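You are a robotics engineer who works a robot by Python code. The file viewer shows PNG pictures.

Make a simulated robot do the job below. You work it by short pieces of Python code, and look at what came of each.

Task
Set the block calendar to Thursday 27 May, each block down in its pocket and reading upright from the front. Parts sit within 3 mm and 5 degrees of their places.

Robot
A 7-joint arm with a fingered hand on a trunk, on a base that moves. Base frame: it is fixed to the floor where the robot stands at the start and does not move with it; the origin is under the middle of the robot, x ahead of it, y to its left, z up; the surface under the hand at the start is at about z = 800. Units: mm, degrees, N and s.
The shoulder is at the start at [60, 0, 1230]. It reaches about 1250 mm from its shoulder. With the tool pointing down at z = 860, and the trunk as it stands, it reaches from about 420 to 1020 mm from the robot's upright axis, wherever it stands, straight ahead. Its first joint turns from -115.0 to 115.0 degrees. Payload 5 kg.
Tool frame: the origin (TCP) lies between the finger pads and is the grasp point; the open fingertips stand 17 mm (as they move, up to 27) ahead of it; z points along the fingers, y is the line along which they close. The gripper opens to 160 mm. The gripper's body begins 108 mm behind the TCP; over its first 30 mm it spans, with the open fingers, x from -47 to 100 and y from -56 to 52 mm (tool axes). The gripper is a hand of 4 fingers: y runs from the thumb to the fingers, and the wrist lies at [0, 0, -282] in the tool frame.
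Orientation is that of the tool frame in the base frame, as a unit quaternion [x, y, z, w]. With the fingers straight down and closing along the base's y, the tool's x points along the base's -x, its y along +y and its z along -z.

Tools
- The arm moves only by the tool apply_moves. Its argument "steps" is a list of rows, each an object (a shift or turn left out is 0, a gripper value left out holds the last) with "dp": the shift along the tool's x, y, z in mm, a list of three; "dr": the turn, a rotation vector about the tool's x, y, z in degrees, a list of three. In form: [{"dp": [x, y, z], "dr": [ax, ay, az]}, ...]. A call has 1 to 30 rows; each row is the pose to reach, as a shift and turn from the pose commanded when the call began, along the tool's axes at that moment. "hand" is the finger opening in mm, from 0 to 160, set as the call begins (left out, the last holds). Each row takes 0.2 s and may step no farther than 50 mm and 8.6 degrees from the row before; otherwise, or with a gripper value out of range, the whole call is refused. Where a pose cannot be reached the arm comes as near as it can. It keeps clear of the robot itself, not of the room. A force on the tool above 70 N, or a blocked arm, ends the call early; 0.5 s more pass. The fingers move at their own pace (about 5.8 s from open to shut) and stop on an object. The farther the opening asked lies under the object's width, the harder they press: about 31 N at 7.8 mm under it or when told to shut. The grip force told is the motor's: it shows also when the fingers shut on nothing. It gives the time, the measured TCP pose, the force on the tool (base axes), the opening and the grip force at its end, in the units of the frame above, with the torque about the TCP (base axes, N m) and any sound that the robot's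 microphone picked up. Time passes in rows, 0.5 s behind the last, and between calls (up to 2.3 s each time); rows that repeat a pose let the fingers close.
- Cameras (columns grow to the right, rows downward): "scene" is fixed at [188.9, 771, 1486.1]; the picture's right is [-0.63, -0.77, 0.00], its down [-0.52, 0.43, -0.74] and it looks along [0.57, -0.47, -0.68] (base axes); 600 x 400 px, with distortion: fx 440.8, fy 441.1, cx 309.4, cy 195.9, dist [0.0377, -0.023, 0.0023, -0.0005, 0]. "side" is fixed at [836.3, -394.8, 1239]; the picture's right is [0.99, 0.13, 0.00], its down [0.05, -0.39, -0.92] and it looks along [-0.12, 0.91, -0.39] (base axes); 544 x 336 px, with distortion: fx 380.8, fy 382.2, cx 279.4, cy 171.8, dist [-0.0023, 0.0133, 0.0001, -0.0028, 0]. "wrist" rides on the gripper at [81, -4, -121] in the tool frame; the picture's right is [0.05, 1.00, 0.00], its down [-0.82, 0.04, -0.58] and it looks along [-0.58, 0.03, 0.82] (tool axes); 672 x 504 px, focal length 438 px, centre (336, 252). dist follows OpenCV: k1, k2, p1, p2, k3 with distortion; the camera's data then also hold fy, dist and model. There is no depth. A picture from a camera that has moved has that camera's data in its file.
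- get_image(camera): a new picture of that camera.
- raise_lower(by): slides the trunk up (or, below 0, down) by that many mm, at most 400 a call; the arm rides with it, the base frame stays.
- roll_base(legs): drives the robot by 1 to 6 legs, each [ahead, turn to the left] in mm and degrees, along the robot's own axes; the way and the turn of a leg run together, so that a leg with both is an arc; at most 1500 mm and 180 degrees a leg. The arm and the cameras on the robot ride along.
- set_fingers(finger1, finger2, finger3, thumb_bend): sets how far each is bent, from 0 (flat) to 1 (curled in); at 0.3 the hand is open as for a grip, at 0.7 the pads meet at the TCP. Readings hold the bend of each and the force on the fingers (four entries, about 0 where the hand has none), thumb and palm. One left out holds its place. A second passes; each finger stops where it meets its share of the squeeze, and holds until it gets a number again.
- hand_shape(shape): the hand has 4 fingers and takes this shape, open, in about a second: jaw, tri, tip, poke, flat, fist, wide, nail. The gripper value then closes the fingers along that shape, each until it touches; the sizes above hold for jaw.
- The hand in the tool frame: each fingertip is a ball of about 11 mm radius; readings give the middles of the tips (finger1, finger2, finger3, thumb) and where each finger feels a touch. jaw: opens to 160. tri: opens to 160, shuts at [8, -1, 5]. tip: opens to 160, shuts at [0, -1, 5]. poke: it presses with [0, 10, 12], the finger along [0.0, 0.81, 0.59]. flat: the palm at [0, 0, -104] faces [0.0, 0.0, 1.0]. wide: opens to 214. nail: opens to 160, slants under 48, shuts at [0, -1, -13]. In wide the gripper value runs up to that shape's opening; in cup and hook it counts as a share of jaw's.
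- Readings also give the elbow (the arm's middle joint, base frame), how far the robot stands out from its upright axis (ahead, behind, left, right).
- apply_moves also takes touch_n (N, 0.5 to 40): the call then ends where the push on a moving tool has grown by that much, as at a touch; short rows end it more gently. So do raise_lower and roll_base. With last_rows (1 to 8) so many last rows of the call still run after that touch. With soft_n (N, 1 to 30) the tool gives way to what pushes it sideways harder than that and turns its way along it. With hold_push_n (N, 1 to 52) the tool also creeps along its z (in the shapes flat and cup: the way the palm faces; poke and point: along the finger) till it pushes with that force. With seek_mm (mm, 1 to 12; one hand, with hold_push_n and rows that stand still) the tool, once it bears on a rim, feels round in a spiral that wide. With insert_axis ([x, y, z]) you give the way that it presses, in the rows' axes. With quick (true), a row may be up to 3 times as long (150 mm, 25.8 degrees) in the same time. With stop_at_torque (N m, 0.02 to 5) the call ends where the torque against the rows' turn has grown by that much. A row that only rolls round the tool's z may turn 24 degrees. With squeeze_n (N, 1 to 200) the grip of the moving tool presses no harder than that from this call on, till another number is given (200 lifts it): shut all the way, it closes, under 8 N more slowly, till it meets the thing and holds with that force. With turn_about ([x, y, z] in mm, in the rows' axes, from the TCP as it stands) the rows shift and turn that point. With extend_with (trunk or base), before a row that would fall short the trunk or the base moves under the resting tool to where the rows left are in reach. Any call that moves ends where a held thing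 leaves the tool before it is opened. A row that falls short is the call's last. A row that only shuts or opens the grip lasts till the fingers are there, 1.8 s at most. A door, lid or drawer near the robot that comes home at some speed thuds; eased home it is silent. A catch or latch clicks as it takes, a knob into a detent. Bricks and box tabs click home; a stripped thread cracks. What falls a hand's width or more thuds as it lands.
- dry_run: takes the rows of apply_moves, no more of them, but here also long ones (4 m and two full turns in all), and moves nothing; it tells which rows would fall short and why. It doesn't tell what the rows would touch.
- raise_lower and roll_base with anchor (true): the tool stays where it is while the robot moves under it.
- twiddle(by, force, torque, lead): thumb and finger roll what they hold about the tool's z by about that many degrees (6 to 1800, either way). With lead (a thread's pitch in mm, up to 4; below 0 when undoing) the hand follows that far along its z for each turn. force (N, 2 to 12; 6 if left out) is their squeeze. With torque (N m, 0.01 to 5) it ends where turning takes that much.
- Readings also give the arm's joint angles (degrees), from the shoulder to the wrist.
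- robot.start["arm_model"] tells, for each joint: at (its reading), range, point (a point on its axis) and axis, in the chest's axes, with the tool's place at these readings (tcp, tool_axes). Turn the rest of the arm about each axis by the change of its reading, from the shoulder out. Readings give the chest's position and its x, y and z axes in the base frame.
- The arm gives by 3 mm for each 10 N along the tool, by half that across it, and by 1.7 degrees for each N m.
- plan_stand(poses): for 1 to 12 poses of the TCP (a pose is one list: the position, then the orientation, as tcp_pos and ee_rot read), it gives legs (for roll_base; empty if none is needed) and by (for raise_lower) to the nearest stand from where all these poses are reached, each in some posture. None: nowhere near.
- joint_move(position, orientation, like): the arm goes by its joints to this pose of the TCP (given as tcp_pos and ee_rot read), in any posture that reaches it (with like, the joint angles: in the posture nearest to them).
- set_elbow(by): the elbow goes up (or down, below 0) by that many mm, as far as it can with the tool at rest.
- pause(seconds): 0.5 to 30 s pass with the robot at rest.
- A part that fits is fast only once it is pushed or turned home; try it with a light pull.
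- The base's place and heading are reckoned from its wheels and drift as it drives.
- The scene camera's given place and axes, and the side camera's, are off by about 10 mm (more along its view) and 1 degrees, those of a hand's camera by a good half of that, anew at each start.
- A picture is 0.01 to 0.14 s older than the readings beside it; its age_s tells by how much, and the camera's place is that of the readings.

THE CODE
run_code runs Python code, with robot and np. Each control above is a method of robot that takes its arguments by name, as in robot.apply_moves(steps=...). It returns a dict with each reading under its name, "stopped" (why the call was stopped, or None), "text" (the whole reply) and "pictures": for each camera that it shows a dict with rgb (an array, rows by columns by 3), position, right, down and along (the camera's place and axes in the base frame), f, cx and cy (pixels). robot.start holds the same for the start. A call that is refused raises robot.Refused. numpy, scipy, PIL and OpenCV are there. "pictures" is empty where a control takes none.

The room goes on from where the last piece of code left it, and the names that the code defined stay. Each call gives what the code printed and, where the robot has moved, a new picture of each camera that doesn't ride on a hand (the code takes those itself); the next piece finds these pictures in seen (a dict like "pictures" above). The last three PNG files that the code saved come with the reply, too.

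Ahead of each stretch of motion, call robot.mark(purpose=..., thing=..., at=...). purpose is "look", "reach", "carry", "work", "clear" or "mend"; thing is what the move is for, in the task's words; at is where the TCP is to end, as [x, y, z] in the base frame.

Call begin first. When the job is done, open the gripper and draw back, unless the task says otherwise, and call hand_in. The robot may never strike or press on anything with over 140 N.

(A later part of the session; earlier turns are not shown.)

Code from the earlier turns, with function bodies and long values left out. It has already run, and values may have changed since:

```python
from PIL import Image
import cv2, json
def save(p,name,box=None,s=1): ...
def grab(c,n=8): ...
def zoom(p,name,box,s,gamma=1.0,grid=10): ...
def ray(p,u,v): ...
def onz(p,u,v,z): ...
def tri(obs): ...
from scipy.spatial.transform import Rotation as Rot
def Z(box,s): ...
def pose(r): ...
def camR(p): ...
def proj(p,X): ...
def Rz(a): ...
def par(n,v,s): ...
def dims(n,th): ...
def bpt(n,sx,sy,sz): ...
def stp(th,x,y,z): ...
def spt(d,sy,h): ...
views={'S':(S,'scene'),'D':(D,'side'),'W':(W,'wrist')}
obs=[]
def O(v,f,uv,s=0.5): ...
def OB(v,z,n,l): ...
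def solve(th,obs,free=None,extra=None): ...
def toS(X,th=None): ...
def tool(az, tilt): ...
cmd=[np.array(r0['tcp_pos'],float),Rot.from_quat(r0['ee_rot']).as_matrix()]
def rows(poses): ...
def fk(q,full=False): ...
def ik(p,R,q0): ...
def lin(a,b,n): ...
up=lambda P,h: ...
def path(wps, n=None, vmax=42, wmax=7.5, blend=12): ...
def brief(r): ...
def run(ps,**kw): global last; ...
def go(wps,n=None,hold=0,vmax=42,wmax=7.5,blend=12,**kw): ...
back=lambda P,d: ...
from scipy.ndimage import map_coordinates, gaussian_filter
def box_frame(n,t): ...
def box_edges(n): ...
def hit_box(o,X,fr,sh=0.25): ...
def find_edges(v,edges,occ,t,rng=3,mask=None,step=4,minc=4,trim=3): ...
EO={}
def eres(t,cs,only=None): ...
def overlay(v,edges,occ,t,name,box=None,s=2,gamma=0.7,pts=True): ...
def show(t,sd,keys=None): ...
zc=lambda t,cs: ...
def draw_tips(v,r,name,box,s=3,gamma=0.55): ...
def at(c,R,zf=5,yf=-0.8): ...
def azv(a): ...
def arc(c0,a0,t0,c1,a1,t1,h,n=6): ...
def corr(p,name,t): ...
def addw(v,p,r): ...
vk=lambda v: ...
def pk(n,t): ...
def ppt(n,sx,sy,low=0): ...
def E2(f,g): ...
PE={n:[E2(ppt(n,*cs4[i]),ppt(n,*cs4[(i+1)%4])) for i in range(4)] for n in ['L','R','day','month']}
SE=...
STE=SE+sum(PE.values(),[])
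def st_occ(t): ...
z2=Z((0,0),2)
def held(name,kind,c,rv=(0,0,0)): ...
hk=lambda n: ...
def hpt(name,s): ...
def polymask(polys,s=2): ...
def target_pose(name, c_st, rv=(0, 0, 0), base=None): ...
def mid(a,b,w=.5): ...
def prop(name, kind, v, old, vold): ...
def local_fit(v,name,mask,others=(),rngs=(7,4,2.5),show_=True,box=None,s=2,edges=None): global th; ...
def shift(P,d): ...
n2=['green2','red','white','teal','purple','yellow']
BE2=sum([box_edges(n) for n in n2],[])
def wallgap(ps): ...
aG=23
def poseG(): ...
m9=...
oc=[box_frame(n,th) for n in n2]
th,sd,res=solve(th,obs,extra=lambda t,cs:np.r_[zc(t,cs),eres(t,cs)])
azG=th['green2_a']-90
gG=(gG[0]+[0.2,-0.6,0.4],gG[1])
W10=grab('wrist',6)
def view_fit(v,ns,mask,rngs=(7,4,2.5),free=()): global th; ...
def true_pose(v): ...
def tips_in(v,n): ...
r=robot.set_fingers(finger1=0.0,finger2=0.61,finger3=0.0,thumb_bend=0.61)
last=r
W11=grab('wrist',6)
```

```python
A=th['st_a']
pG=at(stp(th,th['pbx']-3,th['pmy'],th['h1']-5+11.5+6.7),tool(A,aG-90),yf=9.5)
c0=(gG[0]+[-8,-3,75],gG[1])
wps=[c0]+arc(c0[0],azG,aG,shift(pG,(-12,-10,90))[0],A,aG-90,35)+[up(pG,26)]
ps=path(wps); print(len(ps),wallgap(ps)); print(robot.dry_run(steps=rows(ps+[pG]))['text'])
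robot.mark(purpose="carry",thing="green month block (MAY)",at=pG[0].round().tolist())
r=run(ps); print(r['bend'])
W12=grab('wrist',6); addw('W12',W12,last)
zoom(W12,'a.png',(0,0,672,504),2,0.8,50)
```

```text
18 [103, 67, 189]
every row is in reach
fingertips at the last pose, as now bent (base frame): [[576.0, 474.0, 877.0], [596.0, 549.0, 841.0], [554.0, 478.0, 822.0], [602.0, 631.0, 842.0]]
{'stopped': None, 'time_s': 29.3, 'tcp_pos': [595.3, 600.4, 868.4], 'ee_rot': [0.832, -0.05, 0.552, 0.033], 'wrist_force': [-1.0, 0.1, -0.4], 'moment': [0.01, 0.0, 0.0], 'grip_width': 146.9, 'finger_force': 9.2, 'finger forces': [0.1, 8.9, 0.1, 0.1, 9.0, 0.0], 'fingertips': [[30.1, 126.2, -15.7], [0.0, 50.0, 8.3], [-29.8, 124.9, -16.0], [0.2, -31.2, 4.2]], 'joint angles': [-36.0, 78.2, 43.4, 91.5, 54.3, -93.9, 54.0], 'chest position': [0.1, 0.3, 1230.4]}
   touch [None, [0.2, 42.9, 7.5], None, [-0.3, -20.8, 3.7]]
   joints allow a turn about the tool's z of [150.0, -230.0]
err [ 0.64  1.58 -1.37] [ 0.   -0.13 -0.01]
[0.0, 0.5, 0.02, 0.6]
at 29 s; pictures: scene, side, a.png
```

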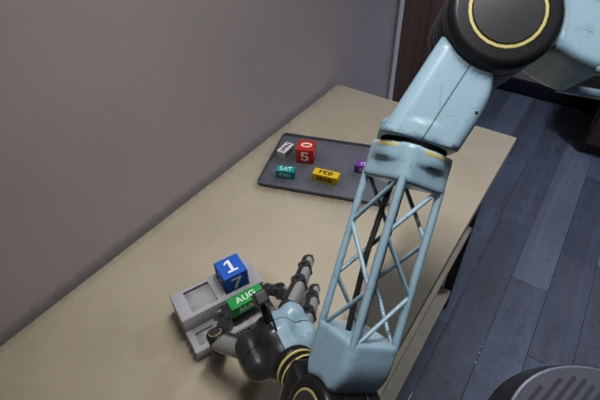

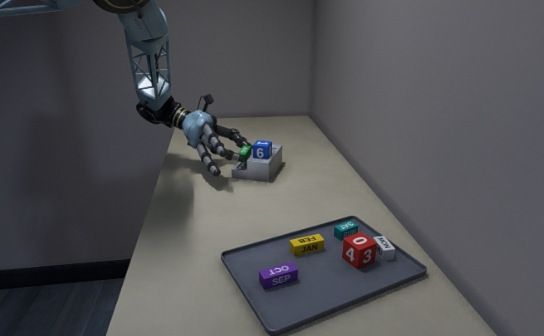

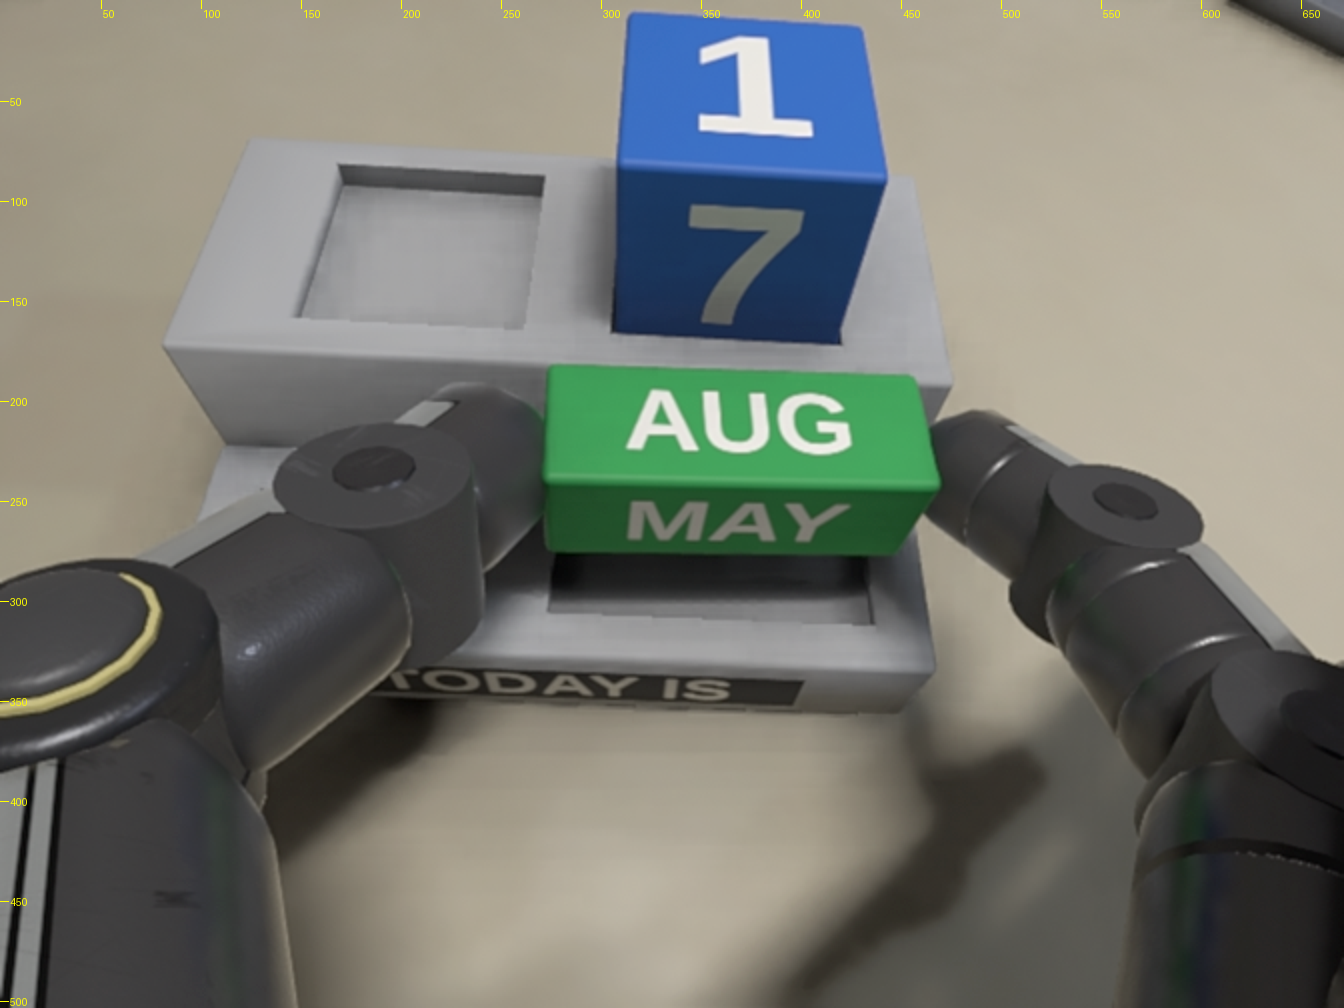

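```python
held('bB','blue',(77.3,-30.7,72.7)); held('g12','green',(22,-31,57))
for s_,q_ in [((1,1,1),(628,12)),((1,-1,1),(862,25)),((-1,-1,1),(889,177)),((-1,1,1),(616,162))]: O('W12',hpt('bB',s_),z2(*q_),1.)
for s_,q_ in [((1,1,1),(548,365)),((1,-1,1),(915,375)),((-1,-1,1),(942,488)),((-1,1,1),(543,479)),((-1,1,-1),(546,552)),((-1,-1,-1),(897,556))]: O('W12',hpt('g12',s_),z2(*q_),1.)
for f,q_ in [(ppt('L',1,1),(339,164)),(ppt('L',1,-1),(545,176)),(ppt('L',-1,1),(297,317)),(ppt('L',-1,-1),(525,329)),(ppt('L',1,1,1),(345,184)),(ppt('L',1,-1,1),(544,196)),(ppt('month',-1,1),(548,611)),(ppt('month',-1,-1),(875,625)),(spt('st_d2',1,'h2'),(248,139)),(spt('st_d1',1,'h2'),(162,345)),(spt('st_d1',1,'h1'),(224,445)),(spt('st_d1',-1,'h2'),(953,386)),(spt('st_d2',-1,'h2'),(914,177)),(spt(0,-1,'h1'),(936,672))]: O('W12',f,z2(*q_))
m12=polymask([[(0,560),(260,490),(310,430),(450,380),(540,395),(545,520),(485,570),(480,640),(400,680),(250,780),(275,840),(297,1008),(0,1008)],[(935,420),(990,405),(1200,500),(1344,660),(1344,1008),(1120,1008),(1140,780),(1010,620),(930,520)],[(380,668),(805,680),(800,708),(380,698)]])
th,sd,res=solve(th,[o for o in obs if o[0]=='W12'],vk('W12')+hk('bB')+hk('g12'))
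for it in range(2):
    oc=st_occ(th)+[box_frame(n,th) for n in('bB','g12')]
    EO['W12']=find_edges('W12',SE+PE['L']+PE['month']+box_edges('g12')+box_edges('bB'),oc,th,2.5,m12,step=8,minc=2.5)
    th,sd,res=solve(th,obs,extra=lambda t,cs:np.r_[zc(t,cs),eres(t,cs)])
show(th,sd,[k for k in th if k[:2] in('st','h1','h2','bB','z0','zt','cu','bw','Lm','Ld','pc','pb','pd','pm','wr')]+vk('W12')+hk('g12'))
overlay('W12',STE+box_edges('g12')+box_edges('bB'),oc,th,'a.png',(60,0,520,380),3); print(tips_in('W12','g12'))
```

```text
wrist_tx=-1.00(0.57), wrist_rx=-0.16(0.09), wrist_ty=-1.03(0.62), wrist_ry=0.47(0.09), wrist_tz=4.61(0.64), wrist_rz=-0.07(0.10), zt=805.13(0.60), cube=43.32(0.09), bw=23.10(0.05), Lm=63.14(0.14), Ld=45.61(0.21), st_x=583.05(0.75), st_y=621.41(0.71), st_a=-6.92(0.11), z0=804.33(1.16), st_W=148.79(0.48), st_d1=45.88(0.16), st_d2=107.15(0.36), h1=24.61(1.05), h2=56.24(1.03), pcx=77.09(0.26), pcy=30.70(0.12), pcs=45.09(0.17), pbx=22.28(0.10), pbw=25.66(0.09), pdy=40.31(0.32), pdl=47.36(0.60), pmy=-30.67(0.11), pml=65.39(0.23), pdep=4.91(0.24), pdep2=4.48(0.71), bB_x=76.58(0.41), bB_rx=0.29(0.22), bB_y=-30.88(0.14), bB_ry=-0.07(0.15), bB_z=72.80(1.09), bB_rz=0.15(0.19), W12_nx=-0.18(0.46), W12_ny=0.45(0.48), W12_nz=0.03(0.42), W12_qx=0.06(0.11), W12_qy=-0.02(0.10), W12_qz=-0.09(0.10), g12_x=23.40(0.29), g12_y=-30.75(0.16), g12_z=58.83(1.11), g12_rx=3.03(0.49), g12_ry=-1.44(0.20), g12_rz=3.63(0.33)
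[[ -17.9 -111.3   45.3]
 [  -3.7  -37.9    4.1]
 [ -42.8 -111.3   -9.2]
 [  -2.2   43.4    1.7]]
at 29 s; pictures: a.png
```

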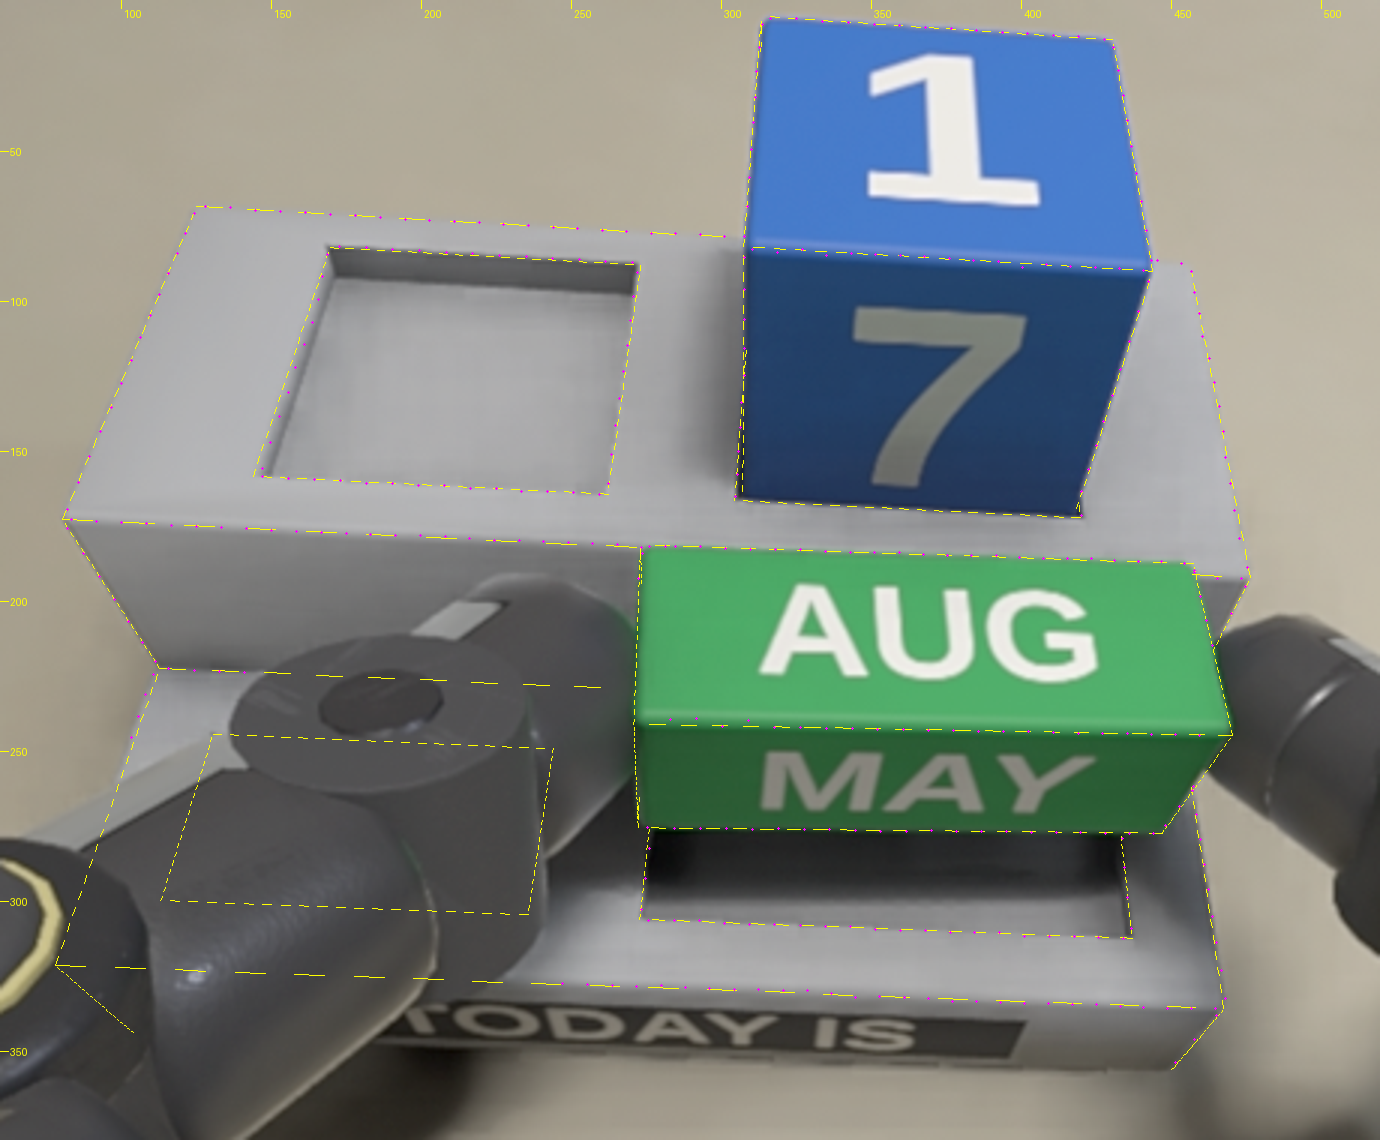

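```python
wv=[v for v in views if 'id' in views[v][0]]
L_=[];Q_=[]
for v in wv:
    p=views[v][0]; L_.append(p['R'].T@(p['position']-p['tcp'])); Q_.append(p['R'].T@camR(p))
    print(v,L_[-1].round(1),(p['cmd'][1].T@(p['position']-p['cmd'][0])).round(1))
Rtc=Rot.from_matrix(Q_).mean().as_matrix(); ptc=np.array([81,-4,-121.]); print(np.mean(L_,0))
def true_pose(v):
    p=views[v][0]; Rn=Rot.from_rotvec(np.radians([th[v+'_q'+a] for a in 'xyz'])).as_matrix()
    c=p['tcp']+Rn@(p['position']-p['tcp'])+[th[v+'_n'+a] for a in 'xyz']; R=Rn@camR(p)@Rtc.T
    return c-R@ptc,R
print(tips_in('W10','green2'),tips_in('W12','g12'),tips_in('W6','b6'),sep='\n')
for v in ['W6','W7','W9','W10','W12']:
    p,R=true_pose(v); c=views[v][0]['cmd']; print(v,(p-c[0]).round(2),np.degrees(Rot.from_matrix(R@c[1].T).as_rotvec()).round(2))
```

```text
W [  82.8   -4.1 -121.2] [ 296.9  363.5 -110.1]
W2 [  80.5   -3.7 -120.4] [ 87.  393.9  87.3]
W3 [  81.2   -2.8 -122.5] [ 39.8 416.1 117.8]
W5 [  81.2   -5.3 -119.1] [  82.1   -6.3 -120.4]
W6 [  80.9   -3.3 -121.1] [  80.8   -4.7 -122.4]
W7 [  81.8   -3.7 -121. ] [  82.3   -3.9 -122.2]
W9 [  80.6   -4.4 -121.1] [  80.6   -4.  -121.2]
W10 [  79.4   -4.1 -122.7] [  79.4   -4.9 -121.3]
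W11 [  81.1   -3.9 -120.5] [  80.5   -4.5 -121.9]
W12 [  82.4   -2.3 -122. ] [  81.    -4.  -121.2]
[  81.18023922   -3.76315456 -121.14761402]
[[-124.   -41.9   13. ]
 [ -49.3   -6.     4.2]
 [-125.5   13.    37.3]
 [  51.5   -5.8    6.7]]
[[ -18.2 -112.6   46.8]
 [  -4.2  -39.2    5.6]
 [ -43.2 -112.6   -7.7]
 [  -2.8   42.1    3.3]]
[[ -0.8 -94.8  29.5]
 [ -6.4 -29.9   1. ]
 [-15.7 -94.2 -28.3]
 [ -7.2  33.1   1.4]]
W6 [-0.63  0.21  0.9 ] [-0.14 -0.16 -0.  ]
W7 [-0.5   0.04  1.37] [-0.04 -0.04  0.08]
W9 [-0.95  1.07 -0.3 ] [ 0.25  0.19 -0.12]
W10 [-1.16  0.34  0.25] [-0.19 -0.13  0.22]
W12 [-0.26  0.7   0.15] [ 0.12 -0.05  0.01]
at 29 s; pictures: none, as the robot has not moved
```

```python
T=target_pose('g12',(th['pbx'],th['pmy']-0.2,th['h1']+th['bw']/2+4),rv=(1.8,0,0))
r=go([T],vmax=10,hold=1); print(r['bend'])
W13=grab('wrist',6); addw('W13',W13,last)
prop('g13','green','W13','g12','W12'); local_fit('W13','g13',m12,others=('bB',),box=(120,60,540,360),s=3.2,edges=SE+PE['L']+PE['month']+box_edges('bB'),rngs=(5,3,2))
```

```text
{'stopped': None, 'time_s': 30.4, 'tcp_pos': [594.7, 599.9, 850.1], 'ee_rot': [0.837, -0.069, 0.539, 0.06], 'wrist_force': [-0.2, 1.1, -0.1], 'moment': [-0.03, 0.01, -0.01], 'grip_width': 146.9, 'finger_force': 9.0, 'finger forces': [0.0, 9.0, 0.1, 0.0, 9.1, 0.0], 'fingertips': [[30.1, 126.2, -15.7], [0.0, 50.0, 8.3], [-29.8, 124.9, -16.0], [0.2, -31.2, 4.2]], 'joint angles': [-37.1, 80.5, 43.9, 87.2, 57.4, -94.6, 52.3], 'chest position': [0.3, 0.5, 1230.4]}
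   touch [None, [-0.4, 42.7, 6.8], None, [0.8, -21.5, 3.9]]
   joints allow a turn about the tool's z of [140.0, -230.0]
err [ 0.28  0.47 -1.01] [-0.24 -0.11  0.07]
[0.0, 0.5, 0.02, 0.6]
W13_nx=-1.00(0.04), W13_ny=-0.31(0.06), W13_nz=0.49(0.06), W13_qx=0.28(0.05), W13_qy=0.18(0.05), W13_qz=0.16(0.05), g13_x=22.51(0.16), g13_y=-31.91(0.14), g13_z=40.78(0.24), g13_rx=1.81(0.57), g13_ry=-0.04(0.17), g13_rz=0.50(0.38)
rms px 0.5597936885447824 0.2749781021529782
at 30 s; pictures: scene, side, a.png
```

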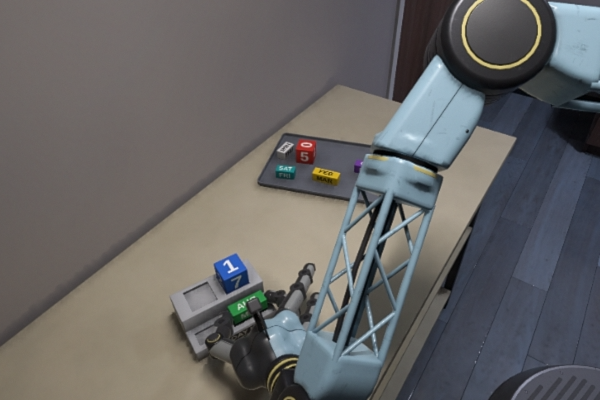

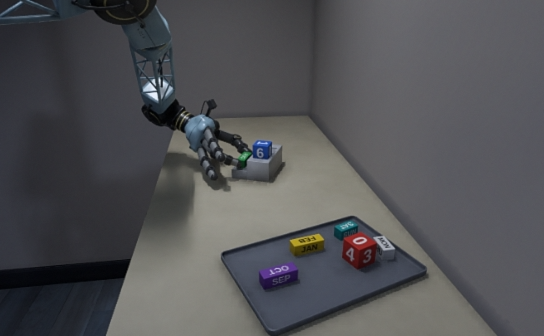

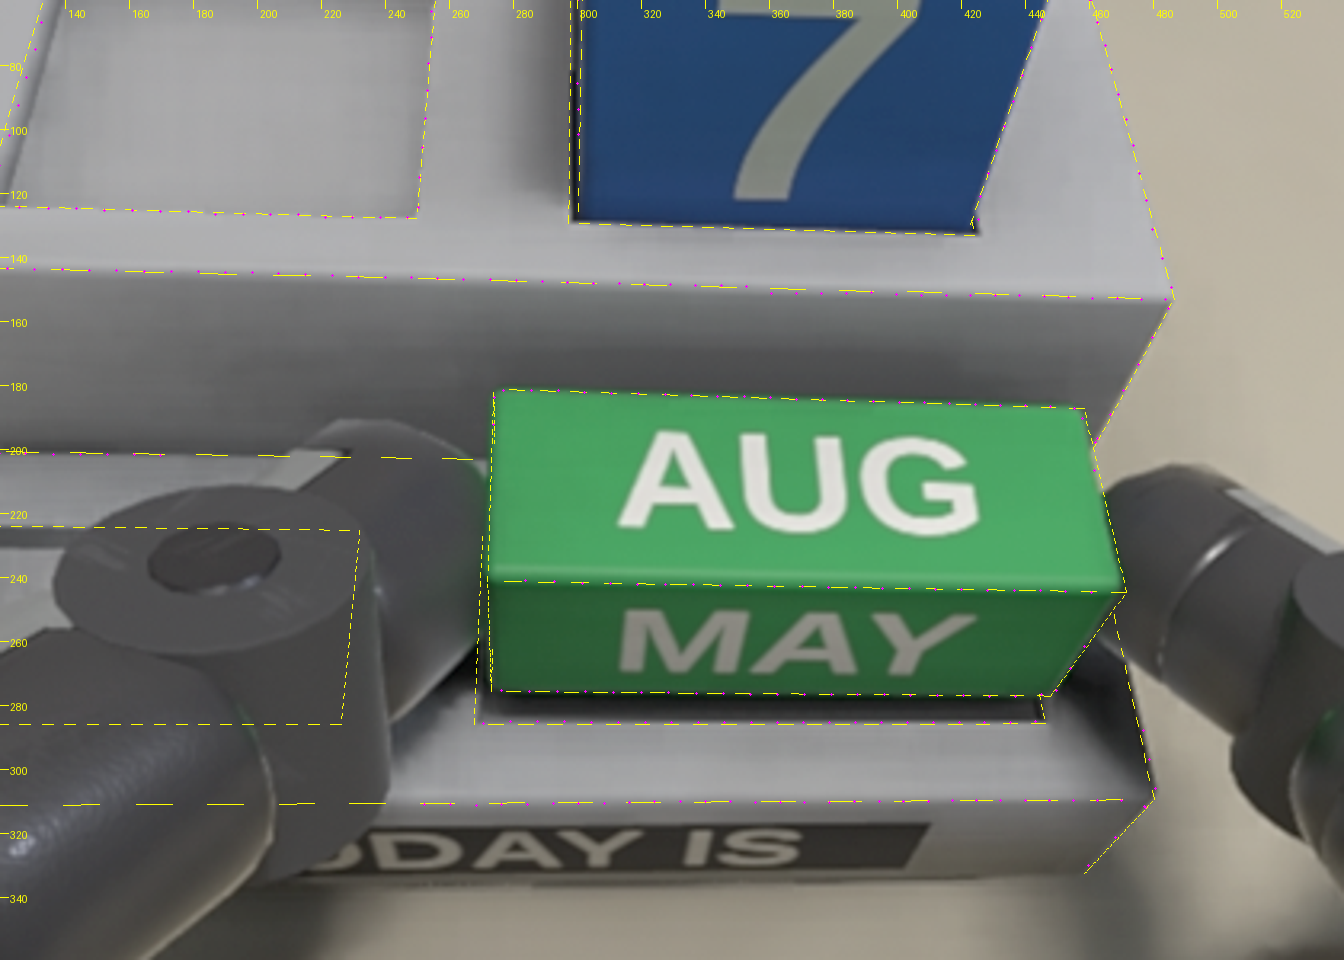

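```python
B=tuple(cmd)
r=run([shift(B,(-0.1,0.6,-z)) for z in (2,4,6,7.5,8.5,9.3)],touch_n=3)
W14=grab('wrist',6); addw('W14',W14,last)
prop('g14','green','W14','g13','W13'); local_fit('W14','g14',m12,others=('bB',),box=(120,60,540,360),s=3.2,edges=SE+PE['L']+PE['month']+box_edges('bB'),rngs=(5,3,2))
```

```text
time_s: 32.0
tcp_pos: [592.8, 601.2, 843.7]
ee_rot: [0.837, -0.068, 0.54, 0.059]
wrist_force: [-2.7, -1.8, 2.8]
moment: [0.05, -0.02, 0.05]
grip_width: 149.5
finger_force: 5.3
shape: fingers
bend: [0.0, 0.5, 0.02, 0.61]
finger forces: [0.0, 6.6, 0.0, 0.0, 5.4, 0.1]
fingertips: [[30.1, 126.2, -15.7], [-0.4, 48.8, 7.9], [-29.8, 124.9, -16.0], [-0.3, -34.0, 5.8]]
touch: [-, [0.1, 41.0, 6.8], -, [-1.5, -27.1, 9.9]]
joint angles: [-37.3, 81.0, 43.6, 86.9, 57.2, -94.5, 52.6]
elbow: [439.3, 326.8, 1275.6]
joints allow a turn about the tool's z of: [140.0, -230.0]
trunk travel left (down, up): [-585.0, 405.0]
robot x, y, heading: [-2.0, 2.0, 0.1]
stands out: [626.0, 310.0, 710.0, 350.0]
chest position: [-0.0, 0.3, 1230.4]
chest axes: [[1.0, 0.0, 0.0001], [0.0, 1.0, -0.0001], [-0.0001, 0.0001, 1.0]]
stopped in row 5: the force on the tool changed by as much as was asked; the commanded pose now lies on the row's line, as far along as the tool got
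err [-1.6   1.16  1.89] [-0.21 -0.21  0.23]
W14_nx=-0.61(0.04), W14_ny=-0.54(0.06), W14_nz=0.75(0.06), W14_qx=0.26(0.04), W14_qy=0.24(0.05), W14_qz=0.18(0.04), g14_x=22.05(0.43), g14_y=-30.49(0.22), g14_z=33.66(0.52), g14_rx=-0.10(0.99), g14_ry=0.59(0.42), g14_rz=-1.22(0.72)
rms px 0.5622249541876158 0.2623344401478524
at 32 s; pictures: scene, side, a.png
```

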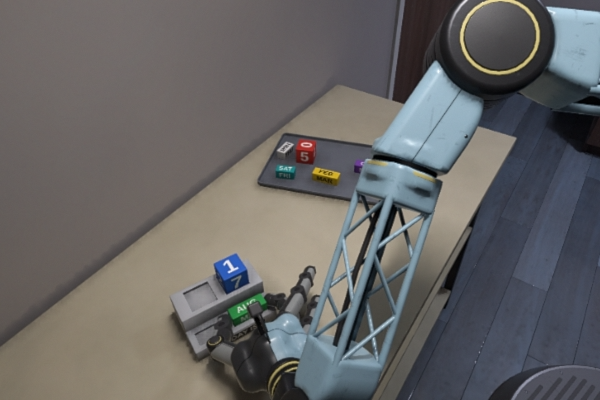

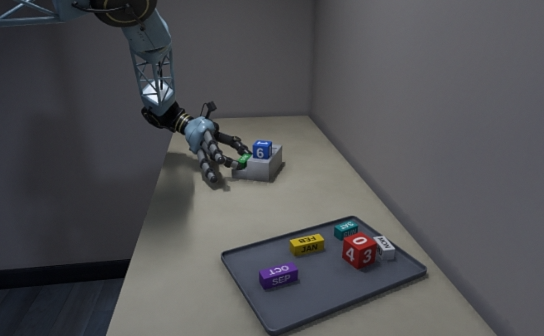

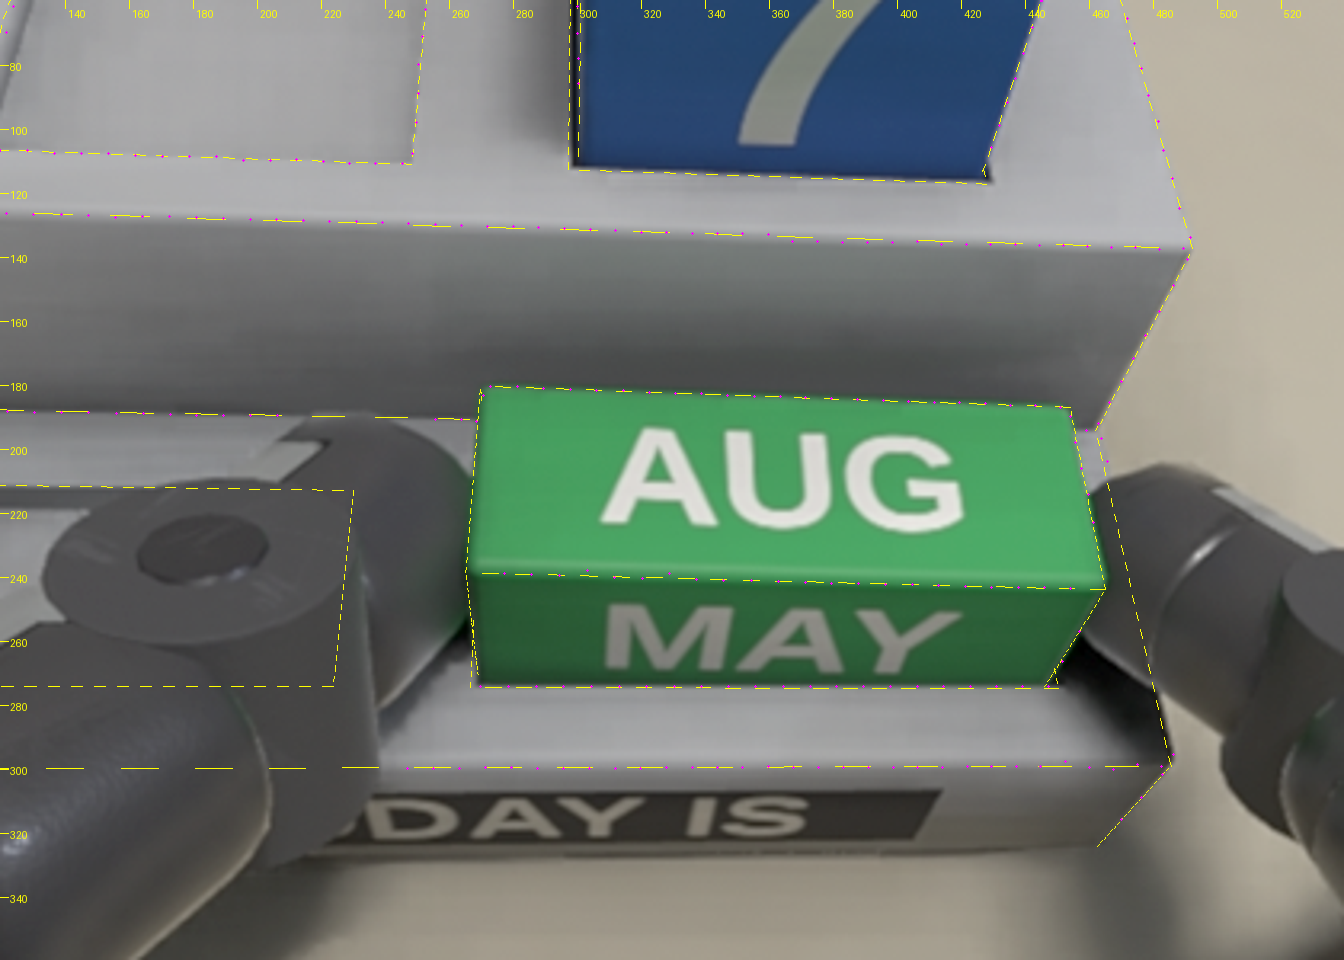

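```python
dz=(true_pose('W14')[0]-true_pose('W13')[0])[2]; print(dz)
cmd[:]=shift(B,(-0.1,0.6,dz-0.4))
robot.mark(purpose="clear",thing="green month block (MAY)",at=shift(cmd,(-15,0,70))[0].round().tolist())
r=robot.set_fingers(finger2=0.46,thumb_bend=0.56); last=r; brief(r); print(r['bend'])
W15=grab('wrist',6); addw('W15',W15,last)
prop('g15','green','W15','g14','W14'); th['g15_z']-=2; th['g15_rz']=0
m15=cv2.dilate(m12,np.ones((1,31),np.uint8)); m15[:,262:470]=0
local_fit('W15','g15',m15,others=('bB',),box=(120,60,540,360),s=3.2,edges=SE+PE['L']+PE['month']+box_edges('bB'),rngs=(5,3,2))
```

```text
-6.202022954212566
{'stopped': None, 'time_s': 33.3, 'tcp_pos': [595.3, 598.9, 843.7], 'ee_rot': [0.837, -0.069, 0.539, 0.06], 'wrist_force': [-0.8, -0.6, 0.7], 'moment': [-0.01, -0.02, 0.03], 'grip_width': 157.3, 'finger_force': 0.1, 'finger forces': [0.1, 0.0, 0.1, 0.0, 0.0, 0.1], 'fingertips': [[30.1, 126.2, -15.7], [0.0, 57.3, 6.7], [-29.8, 124.9, -16.0], [0.2, -42.1, 4.6]], 'joint angles': [-37.2, 81.0, 43.6, 86.8, 57.2, -94.4, 52.5], 'chest position': [0.2, 0.5, 1230.4]}
   mean force [-0.55, -0.31, 0.73]
[0.0, 0.46, 0.02, 0.55]
W15_nx=-1.44(0.04), W15_ny=-0.10(0.06), W15_nz=1.06(0.06), W15_qx=0.22(0.05), W15_qy=0.33(0.05), W15_qz=0.16(0.04), g15_x=21.79(0.27), g15_y=-30.41(0.12), g15_z=33.66(0.33), g15_rx=1.72(0.59), g15_ry=-1.88(0.34), g15_rz=0.98(0.39)
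rms px 0.5984266661229597 0.27142488160977213
at 33 s; pictures: scene, side, a.png
```

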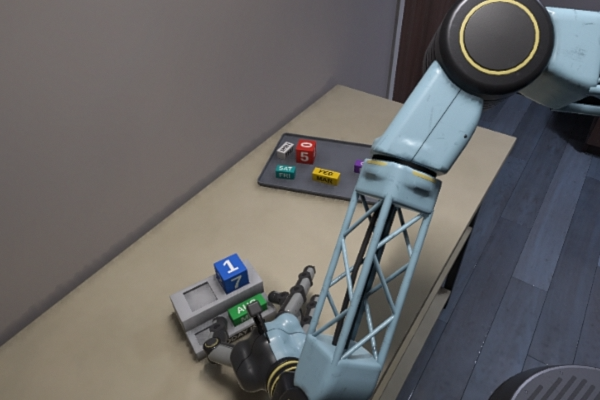

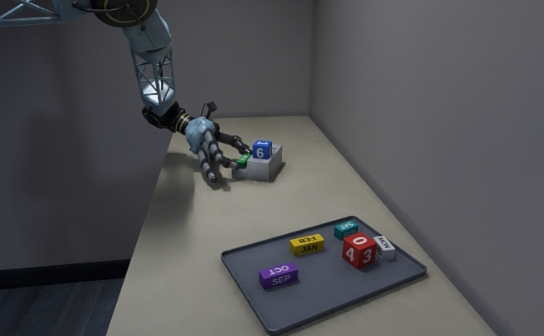

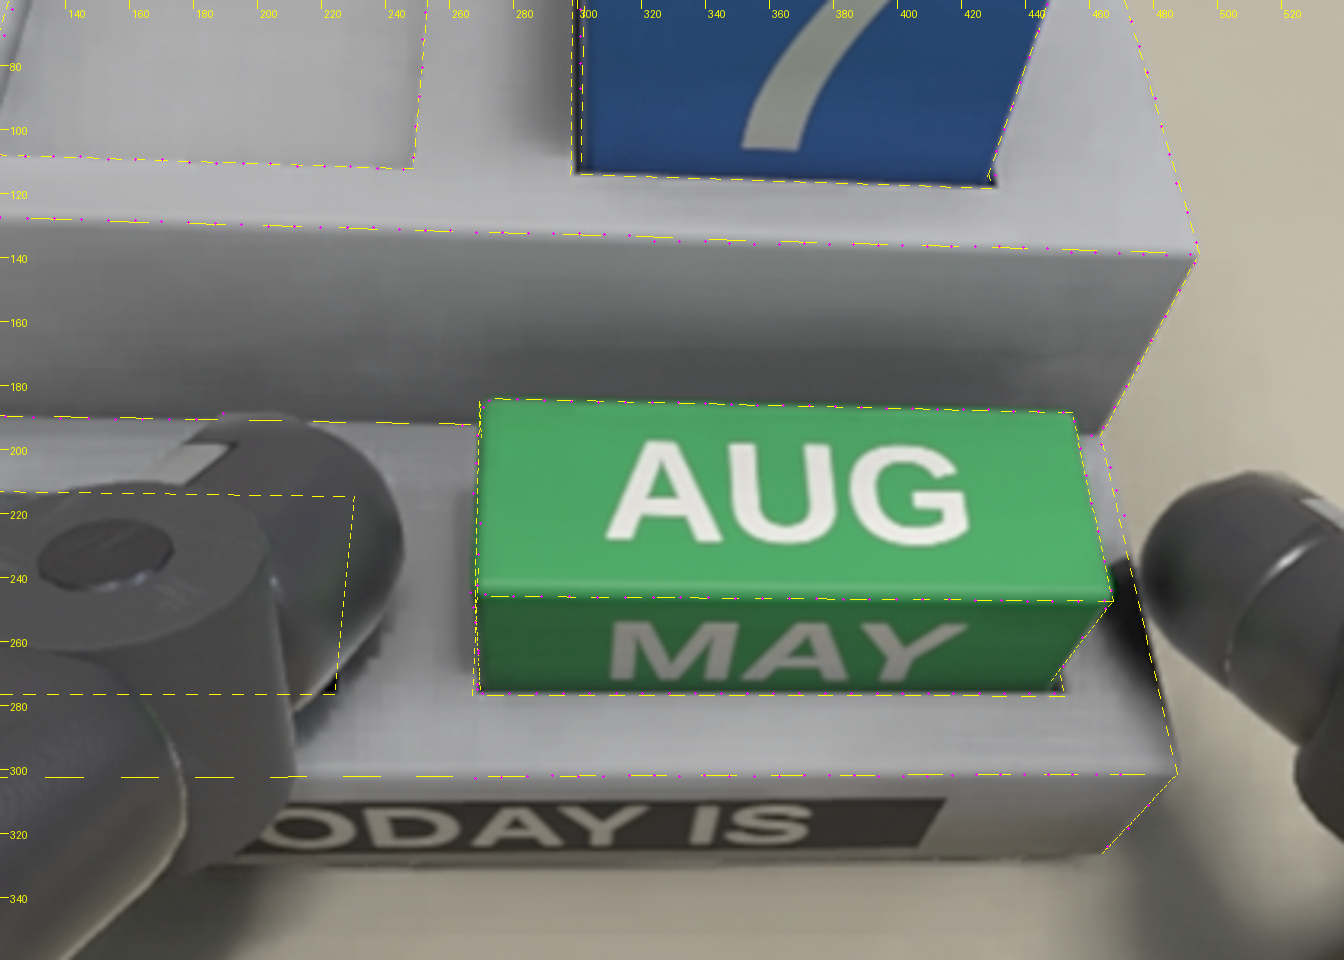

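```python
A=th['st_a']
azR=th['red_a']-90
def poseR(): return at(np.array([th['red_x'],th['red_y'],th['zt']+35.5])+3*azv(th['red_a']+90),tool(azR,0),yf=-0.3)
gR=poseR(); pR=at(stp(th,th['pcx'],th['pcy']-3,th['h2']-5+35.5),tool(A+90,0),yf=-0.3)
c0=(shift(cmd,(-12,0,90))[0],tool(A-6,-60))
preR=(gR[0]+42*azv(th['red_a'])+[0,0,65],gR[1])
wps=[c0]+arc(c0[0],A-6,-60,preR[0],azR,0,35)
wps2=[gR,up(gR,70)]+arc(gR[0]+[0,0,70],azR,0,pR[0]+[0,0,70],A+90,0,35)+[pR]
print(robot.dry_run(steps=rows(wps+wps2))['text'],wallgap(wps+wps2))
r=go([shift(cmd,(-2,0,30)),c0])
W16=grab('wrist',6); addw('W16',W16,last)
held('bG','green',(22,-30.5,32))
m16=polymask([[(0,560),(200,490),(250,430),(390,375),(470,385),(495,460),(430,570),(425,640),(350,690),(220,780),(250,840),(290,1008),(0,1008)],[(950,460),(980,415),(1040,410),(1240,500),(1344,620),(1344,1008),(1130,1008),(1160,780),(1040,620),(960,520)]])
local_fit('W16','bG',m16,others=('bB',),box=(120,100,540,460),s=3.2,edges=SE+PE['L']+PE['day']+PE['month']+box_edges('bB'),rngs=(5,3,2))
```

```text
every row is in reach
fingertips at the last pose, as now bent (base frame): [[792.0, 654.0, 912.0], [721.0, 633.0, 889.0], [783.0, 595.0, 911.0], [621.0, 645.0, 892.0]] [107, 68, 130]
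{'stopped': None, 'time_s': 34.6, 'tcp_pos': [582.3, 602.3, 934.5], 'ee_rot': [0.86, -0.097, 0.498, 0.057], 'wrist_force': [-0.2, 0.0, -0.2], 'moment': [-0.01, 0.01, 0.03], 'grip_width': 156.6, 'finger_force': 0.0, 'finger forces': [0.1, 0.0, 0.0, 0.0, 0.0, 0.0], 'fingertips': [[30.1, 126.2, -15.7], [0.0, 57.3, 6.7], [-29.8, 124.9, -16.0], [-0.3, -40.9, 3.9]], 'joint angles': [-33.7, 73.1, 50.3, 91.6, 64.9, -94.8, 49.7], 'chest position': [0.1, 0.5, 1230.4]}
   joints allow a turn about the tool's z of [140.0, -220.0]
err [-0.18  0.81 -0.01] [-0.11 -0.13  0.  ]
W16_nx=0.27(0.14), W16_ny=0.52(0.17), W16_nz=0.23(0.13), W16_qx=-0.01(0.08), W16_qy=-0.14(0.08), W16_qz=0.02(0.06), bG_x=23.06(0.39), bG_y=-30.35(0.17), bG_z=43.34(1.08), bG_rx=2.80(0.74), bG_ry=-17.97(0.32), bG_rz=0.43(0.21)
rms px 0.49761575129020447 0.24762908883869109
at 35 s; pictures: scene, side, a.png
```

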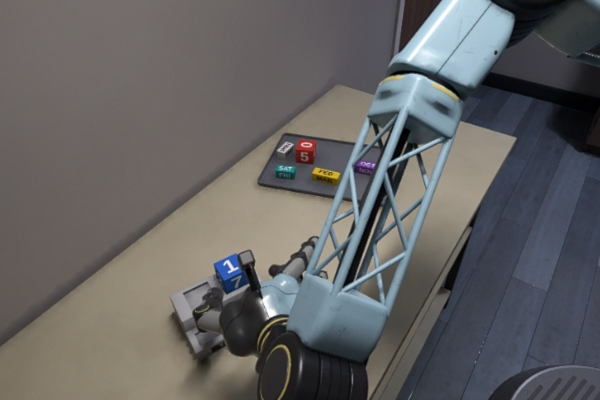

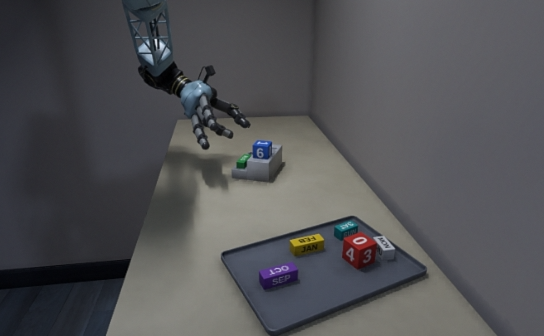

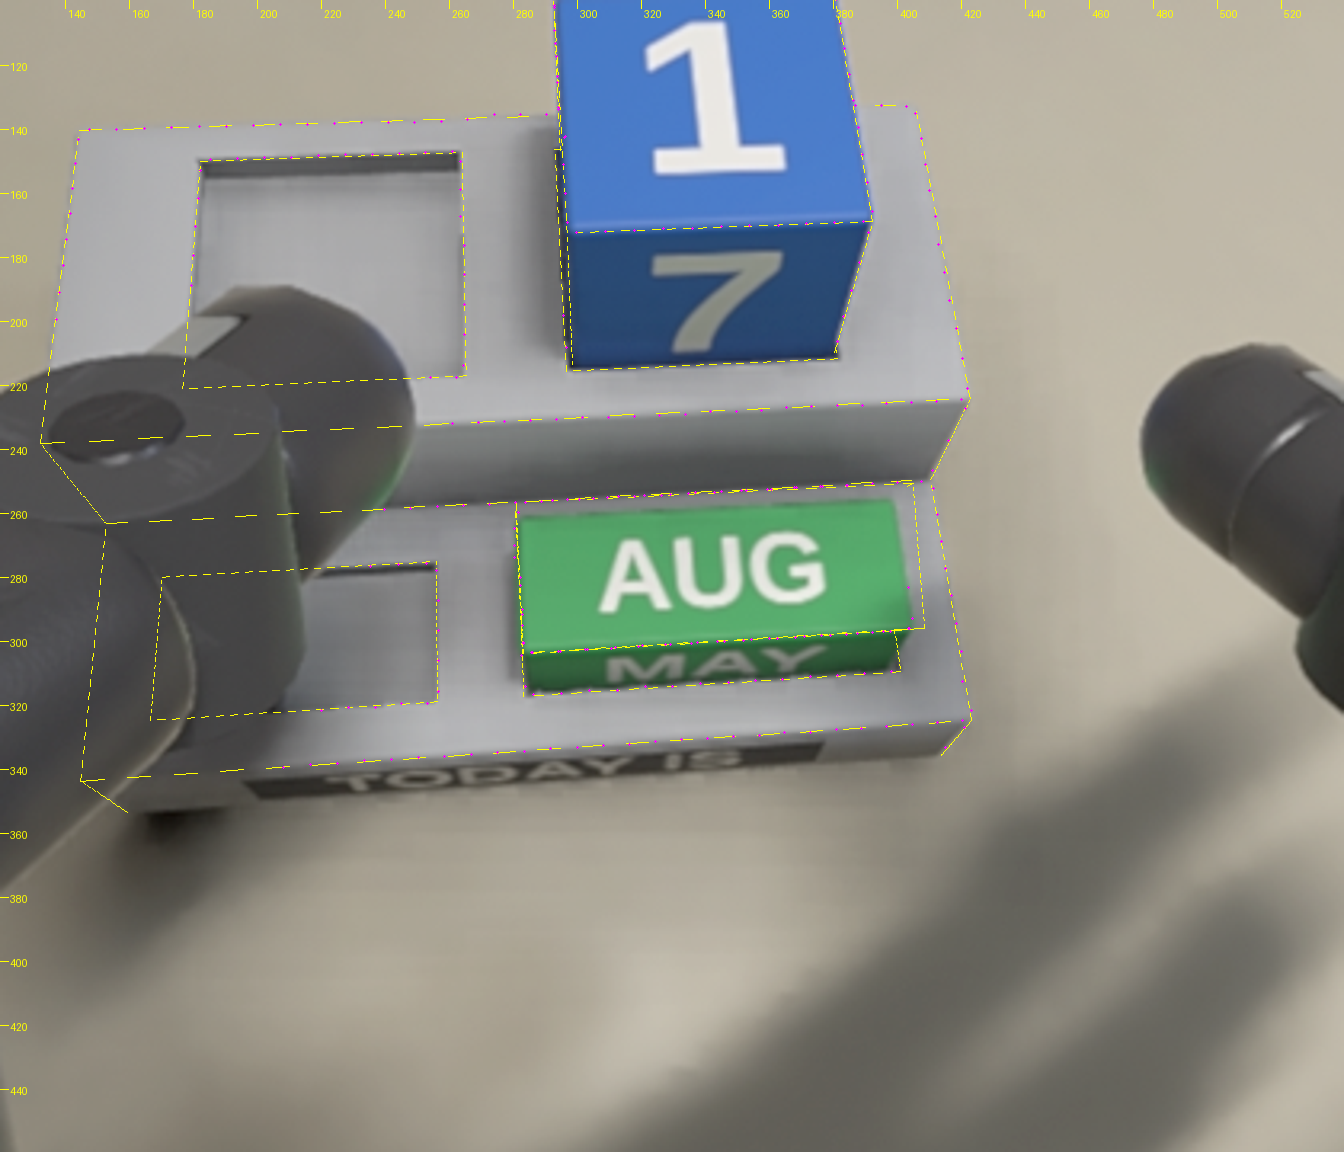

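```python
held('bG','green',(22,-30.5,32)); zz=Z((120,100),3.2)
for s_,q_ in [((1,1,1),(518,517)),((1,-1,1),(894,498)),((-1,-1,1),(913,628)),((-1,1,1),(523,652))]: O('W16',hpt('bG',s_),zz(*q_),.7)
th,sd,res=solve(th,obs[-4:],['bG_x','bG_y','bG_z','bG_rz'])
local_fit('W16','bG',m16,others=('bB',),box=(120,100,540,460),s=3.2,edges=SE+PE['L']+PE['day']+PE['month']+box_edges('bB'),rngs=(2,2))
robot.mark(purpose="reach",thing="red digit block (2)",at=gR[0].round().tolist())
r=go(arc(c0[0],A-6,-60,preR[0],azR,0,35),hand=56); print(r['shape'],r['bend'])
W17=grab('wrist',8); addw('W17',W17,last)
n3=['red','white','teal','purple','yellow']
overlay('W17',sum([box_edges(n) for n in n3],[]),[box_frame(n,th) for n in n3],th,'a.png',None,2,0.6)
```

```text
W16_nx=0.28(0.14), W16_ny=0.57(0.17), W16_nz=0.24(0.13), W16_qx=-0.02(0.08), W16_qy=-0.14(0.08), W16_qz=0.01(0.06), bG_x=21.88(0.42), bG_y=-29.81(0.18), bG_z=34.81(0.75), bG_rx=3.26(0.95), bG_ry=-1.74(0.94), bG_rz=0.97(0.37)
rms px 0.34988362272326773 0.22640400333925573
{'stopped': None, 'time_s': 38.1, 'tcp_pos': [934.8, 240.0, 910.9], 'ee_rot': [0.904, -0.427, 0.0, 0.0], 'wrist_force': [-0.7, 1.1, -0.1], 'moment': [-0.02, 0.02, -0.05], 'grip_width': 55.8, 'finger_force': 0.0, 'finger forces': [0.1, 0.0, 0.0, 0.0, 0.0, 0.0], 'fingertips': [[29.7, 125.1, -14.9], [0.3, 38.3, 6.9], [-29.8, 124.9, -16.0], [-0.3, -40.3, 3.7]], 'joint angles': [7.3, 84.7, 71.9, 49.8, 105.9, -79.7, 0.7], 'chest position': [0.1, 0.3, 1230.3]}
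   joints allow a turn about the tool's z of [170.0, -170.0]
err [ 0.01 -0.5   0.27] [0.   0.   0.11]
tip [0.01, 0.56, 0.02, 0.56]
at 38 s; pictures: scene, side, a.png
```

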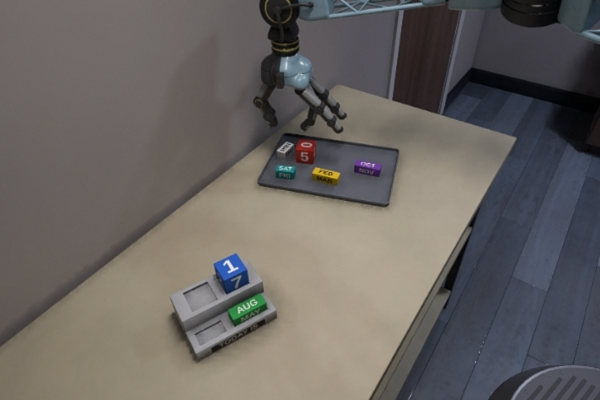

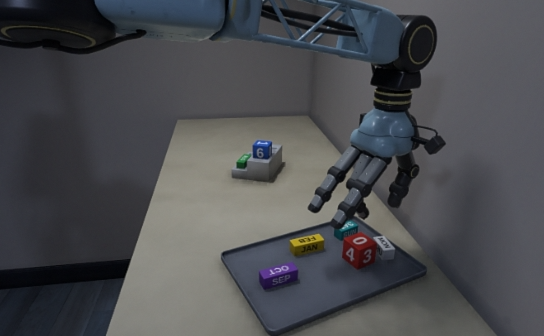

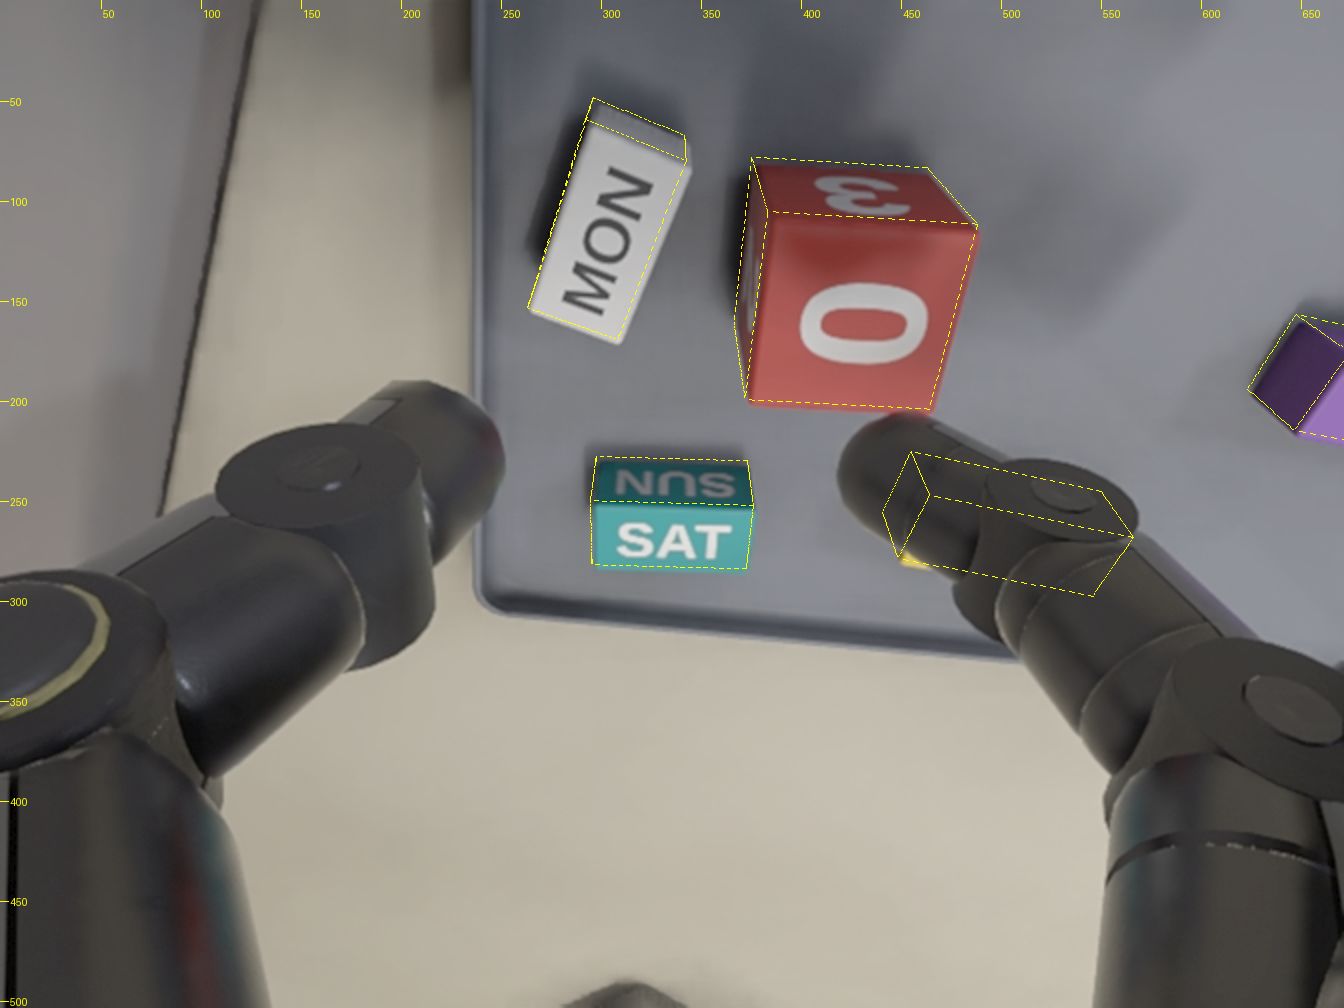

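```python
m17=polymask([[(0,575),(215,490),(250,430),(400,375),(480,390),(508,460),(440,570),(435,640),(350,690),(220,780),(230,840),(275,1008),(0,1008)],[(835,470),(860,420),(930,410),(1130,490),(1344,660),(1344,1008),(1090,1008),(1105,780),(955,610),(850,520)]])
view_fit('W17',n3,m17,rngs=(5,3))
view_fit('W17',n3,m17,rngs=(3,2),free=['white_x','white_y','white_a','red_x','red_y','red_a'])
Wb=grab('wrist',24)
def unwarp(p,n,ax,sg,name,N=240):
    c,R,d=box_frame(n,th); cam=corr(p,'wrist',th)
    nrm=R[:,ax]*sg; rt=np.cross([0,0,1.],nrm); wd=d[1-ax]
    a,b=np.meshgrid(np.linspace(-.55,.55,int(N*wd/d[2])),np.linspace(.55,-.55,N))
    X=c+nrm*d[ax]/2+a[...,None]*wd*rt+b[...,None]*d[2]*np.array([0,0,1.])
    U=proj(cam,X.reshape(-1,3)); g=map_coordinates(p['rgb'][...,1].astype(float),[U[:,1],U[:,0]],order=3).reshape(a.shape)
    cc=g[N//6:-N//6,N//6:-N//6]; g=np.clip((g-cc.min())/(np.ptp(cc)),0,1); Image.fromarray((g*255).astype(np.uint8)).save(name)
q=dict(W17); q['rgb']=Wb['rgb']; unwarp(q,'red',0,1,'b.png',400)
```

```text
W17_nx=1.33(0.13), W17_ny=-0.36(0.14), W17_nz=-0.97(0.20), W17_qx=0.07(0.08), W17_qy=0.07(0.09), W17_qz=0.11(0.04)
W17_nx=1.57(0.29), W17_ny=0.18(0.35), W17_nz=-0.73(0.24), W17_qx=-0.11(0.11), W17_qy=0.04(0.10), W17_qz=0.16(0.08), white_x=953.02(0.20), white_y=241.94(0.22), white_a=110.51(0.29), red_x=904.49(0.19), red_y=212.02(0.19), red_a=39.38(0.23)
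at 38 s; pictures: a.png, b.png
```

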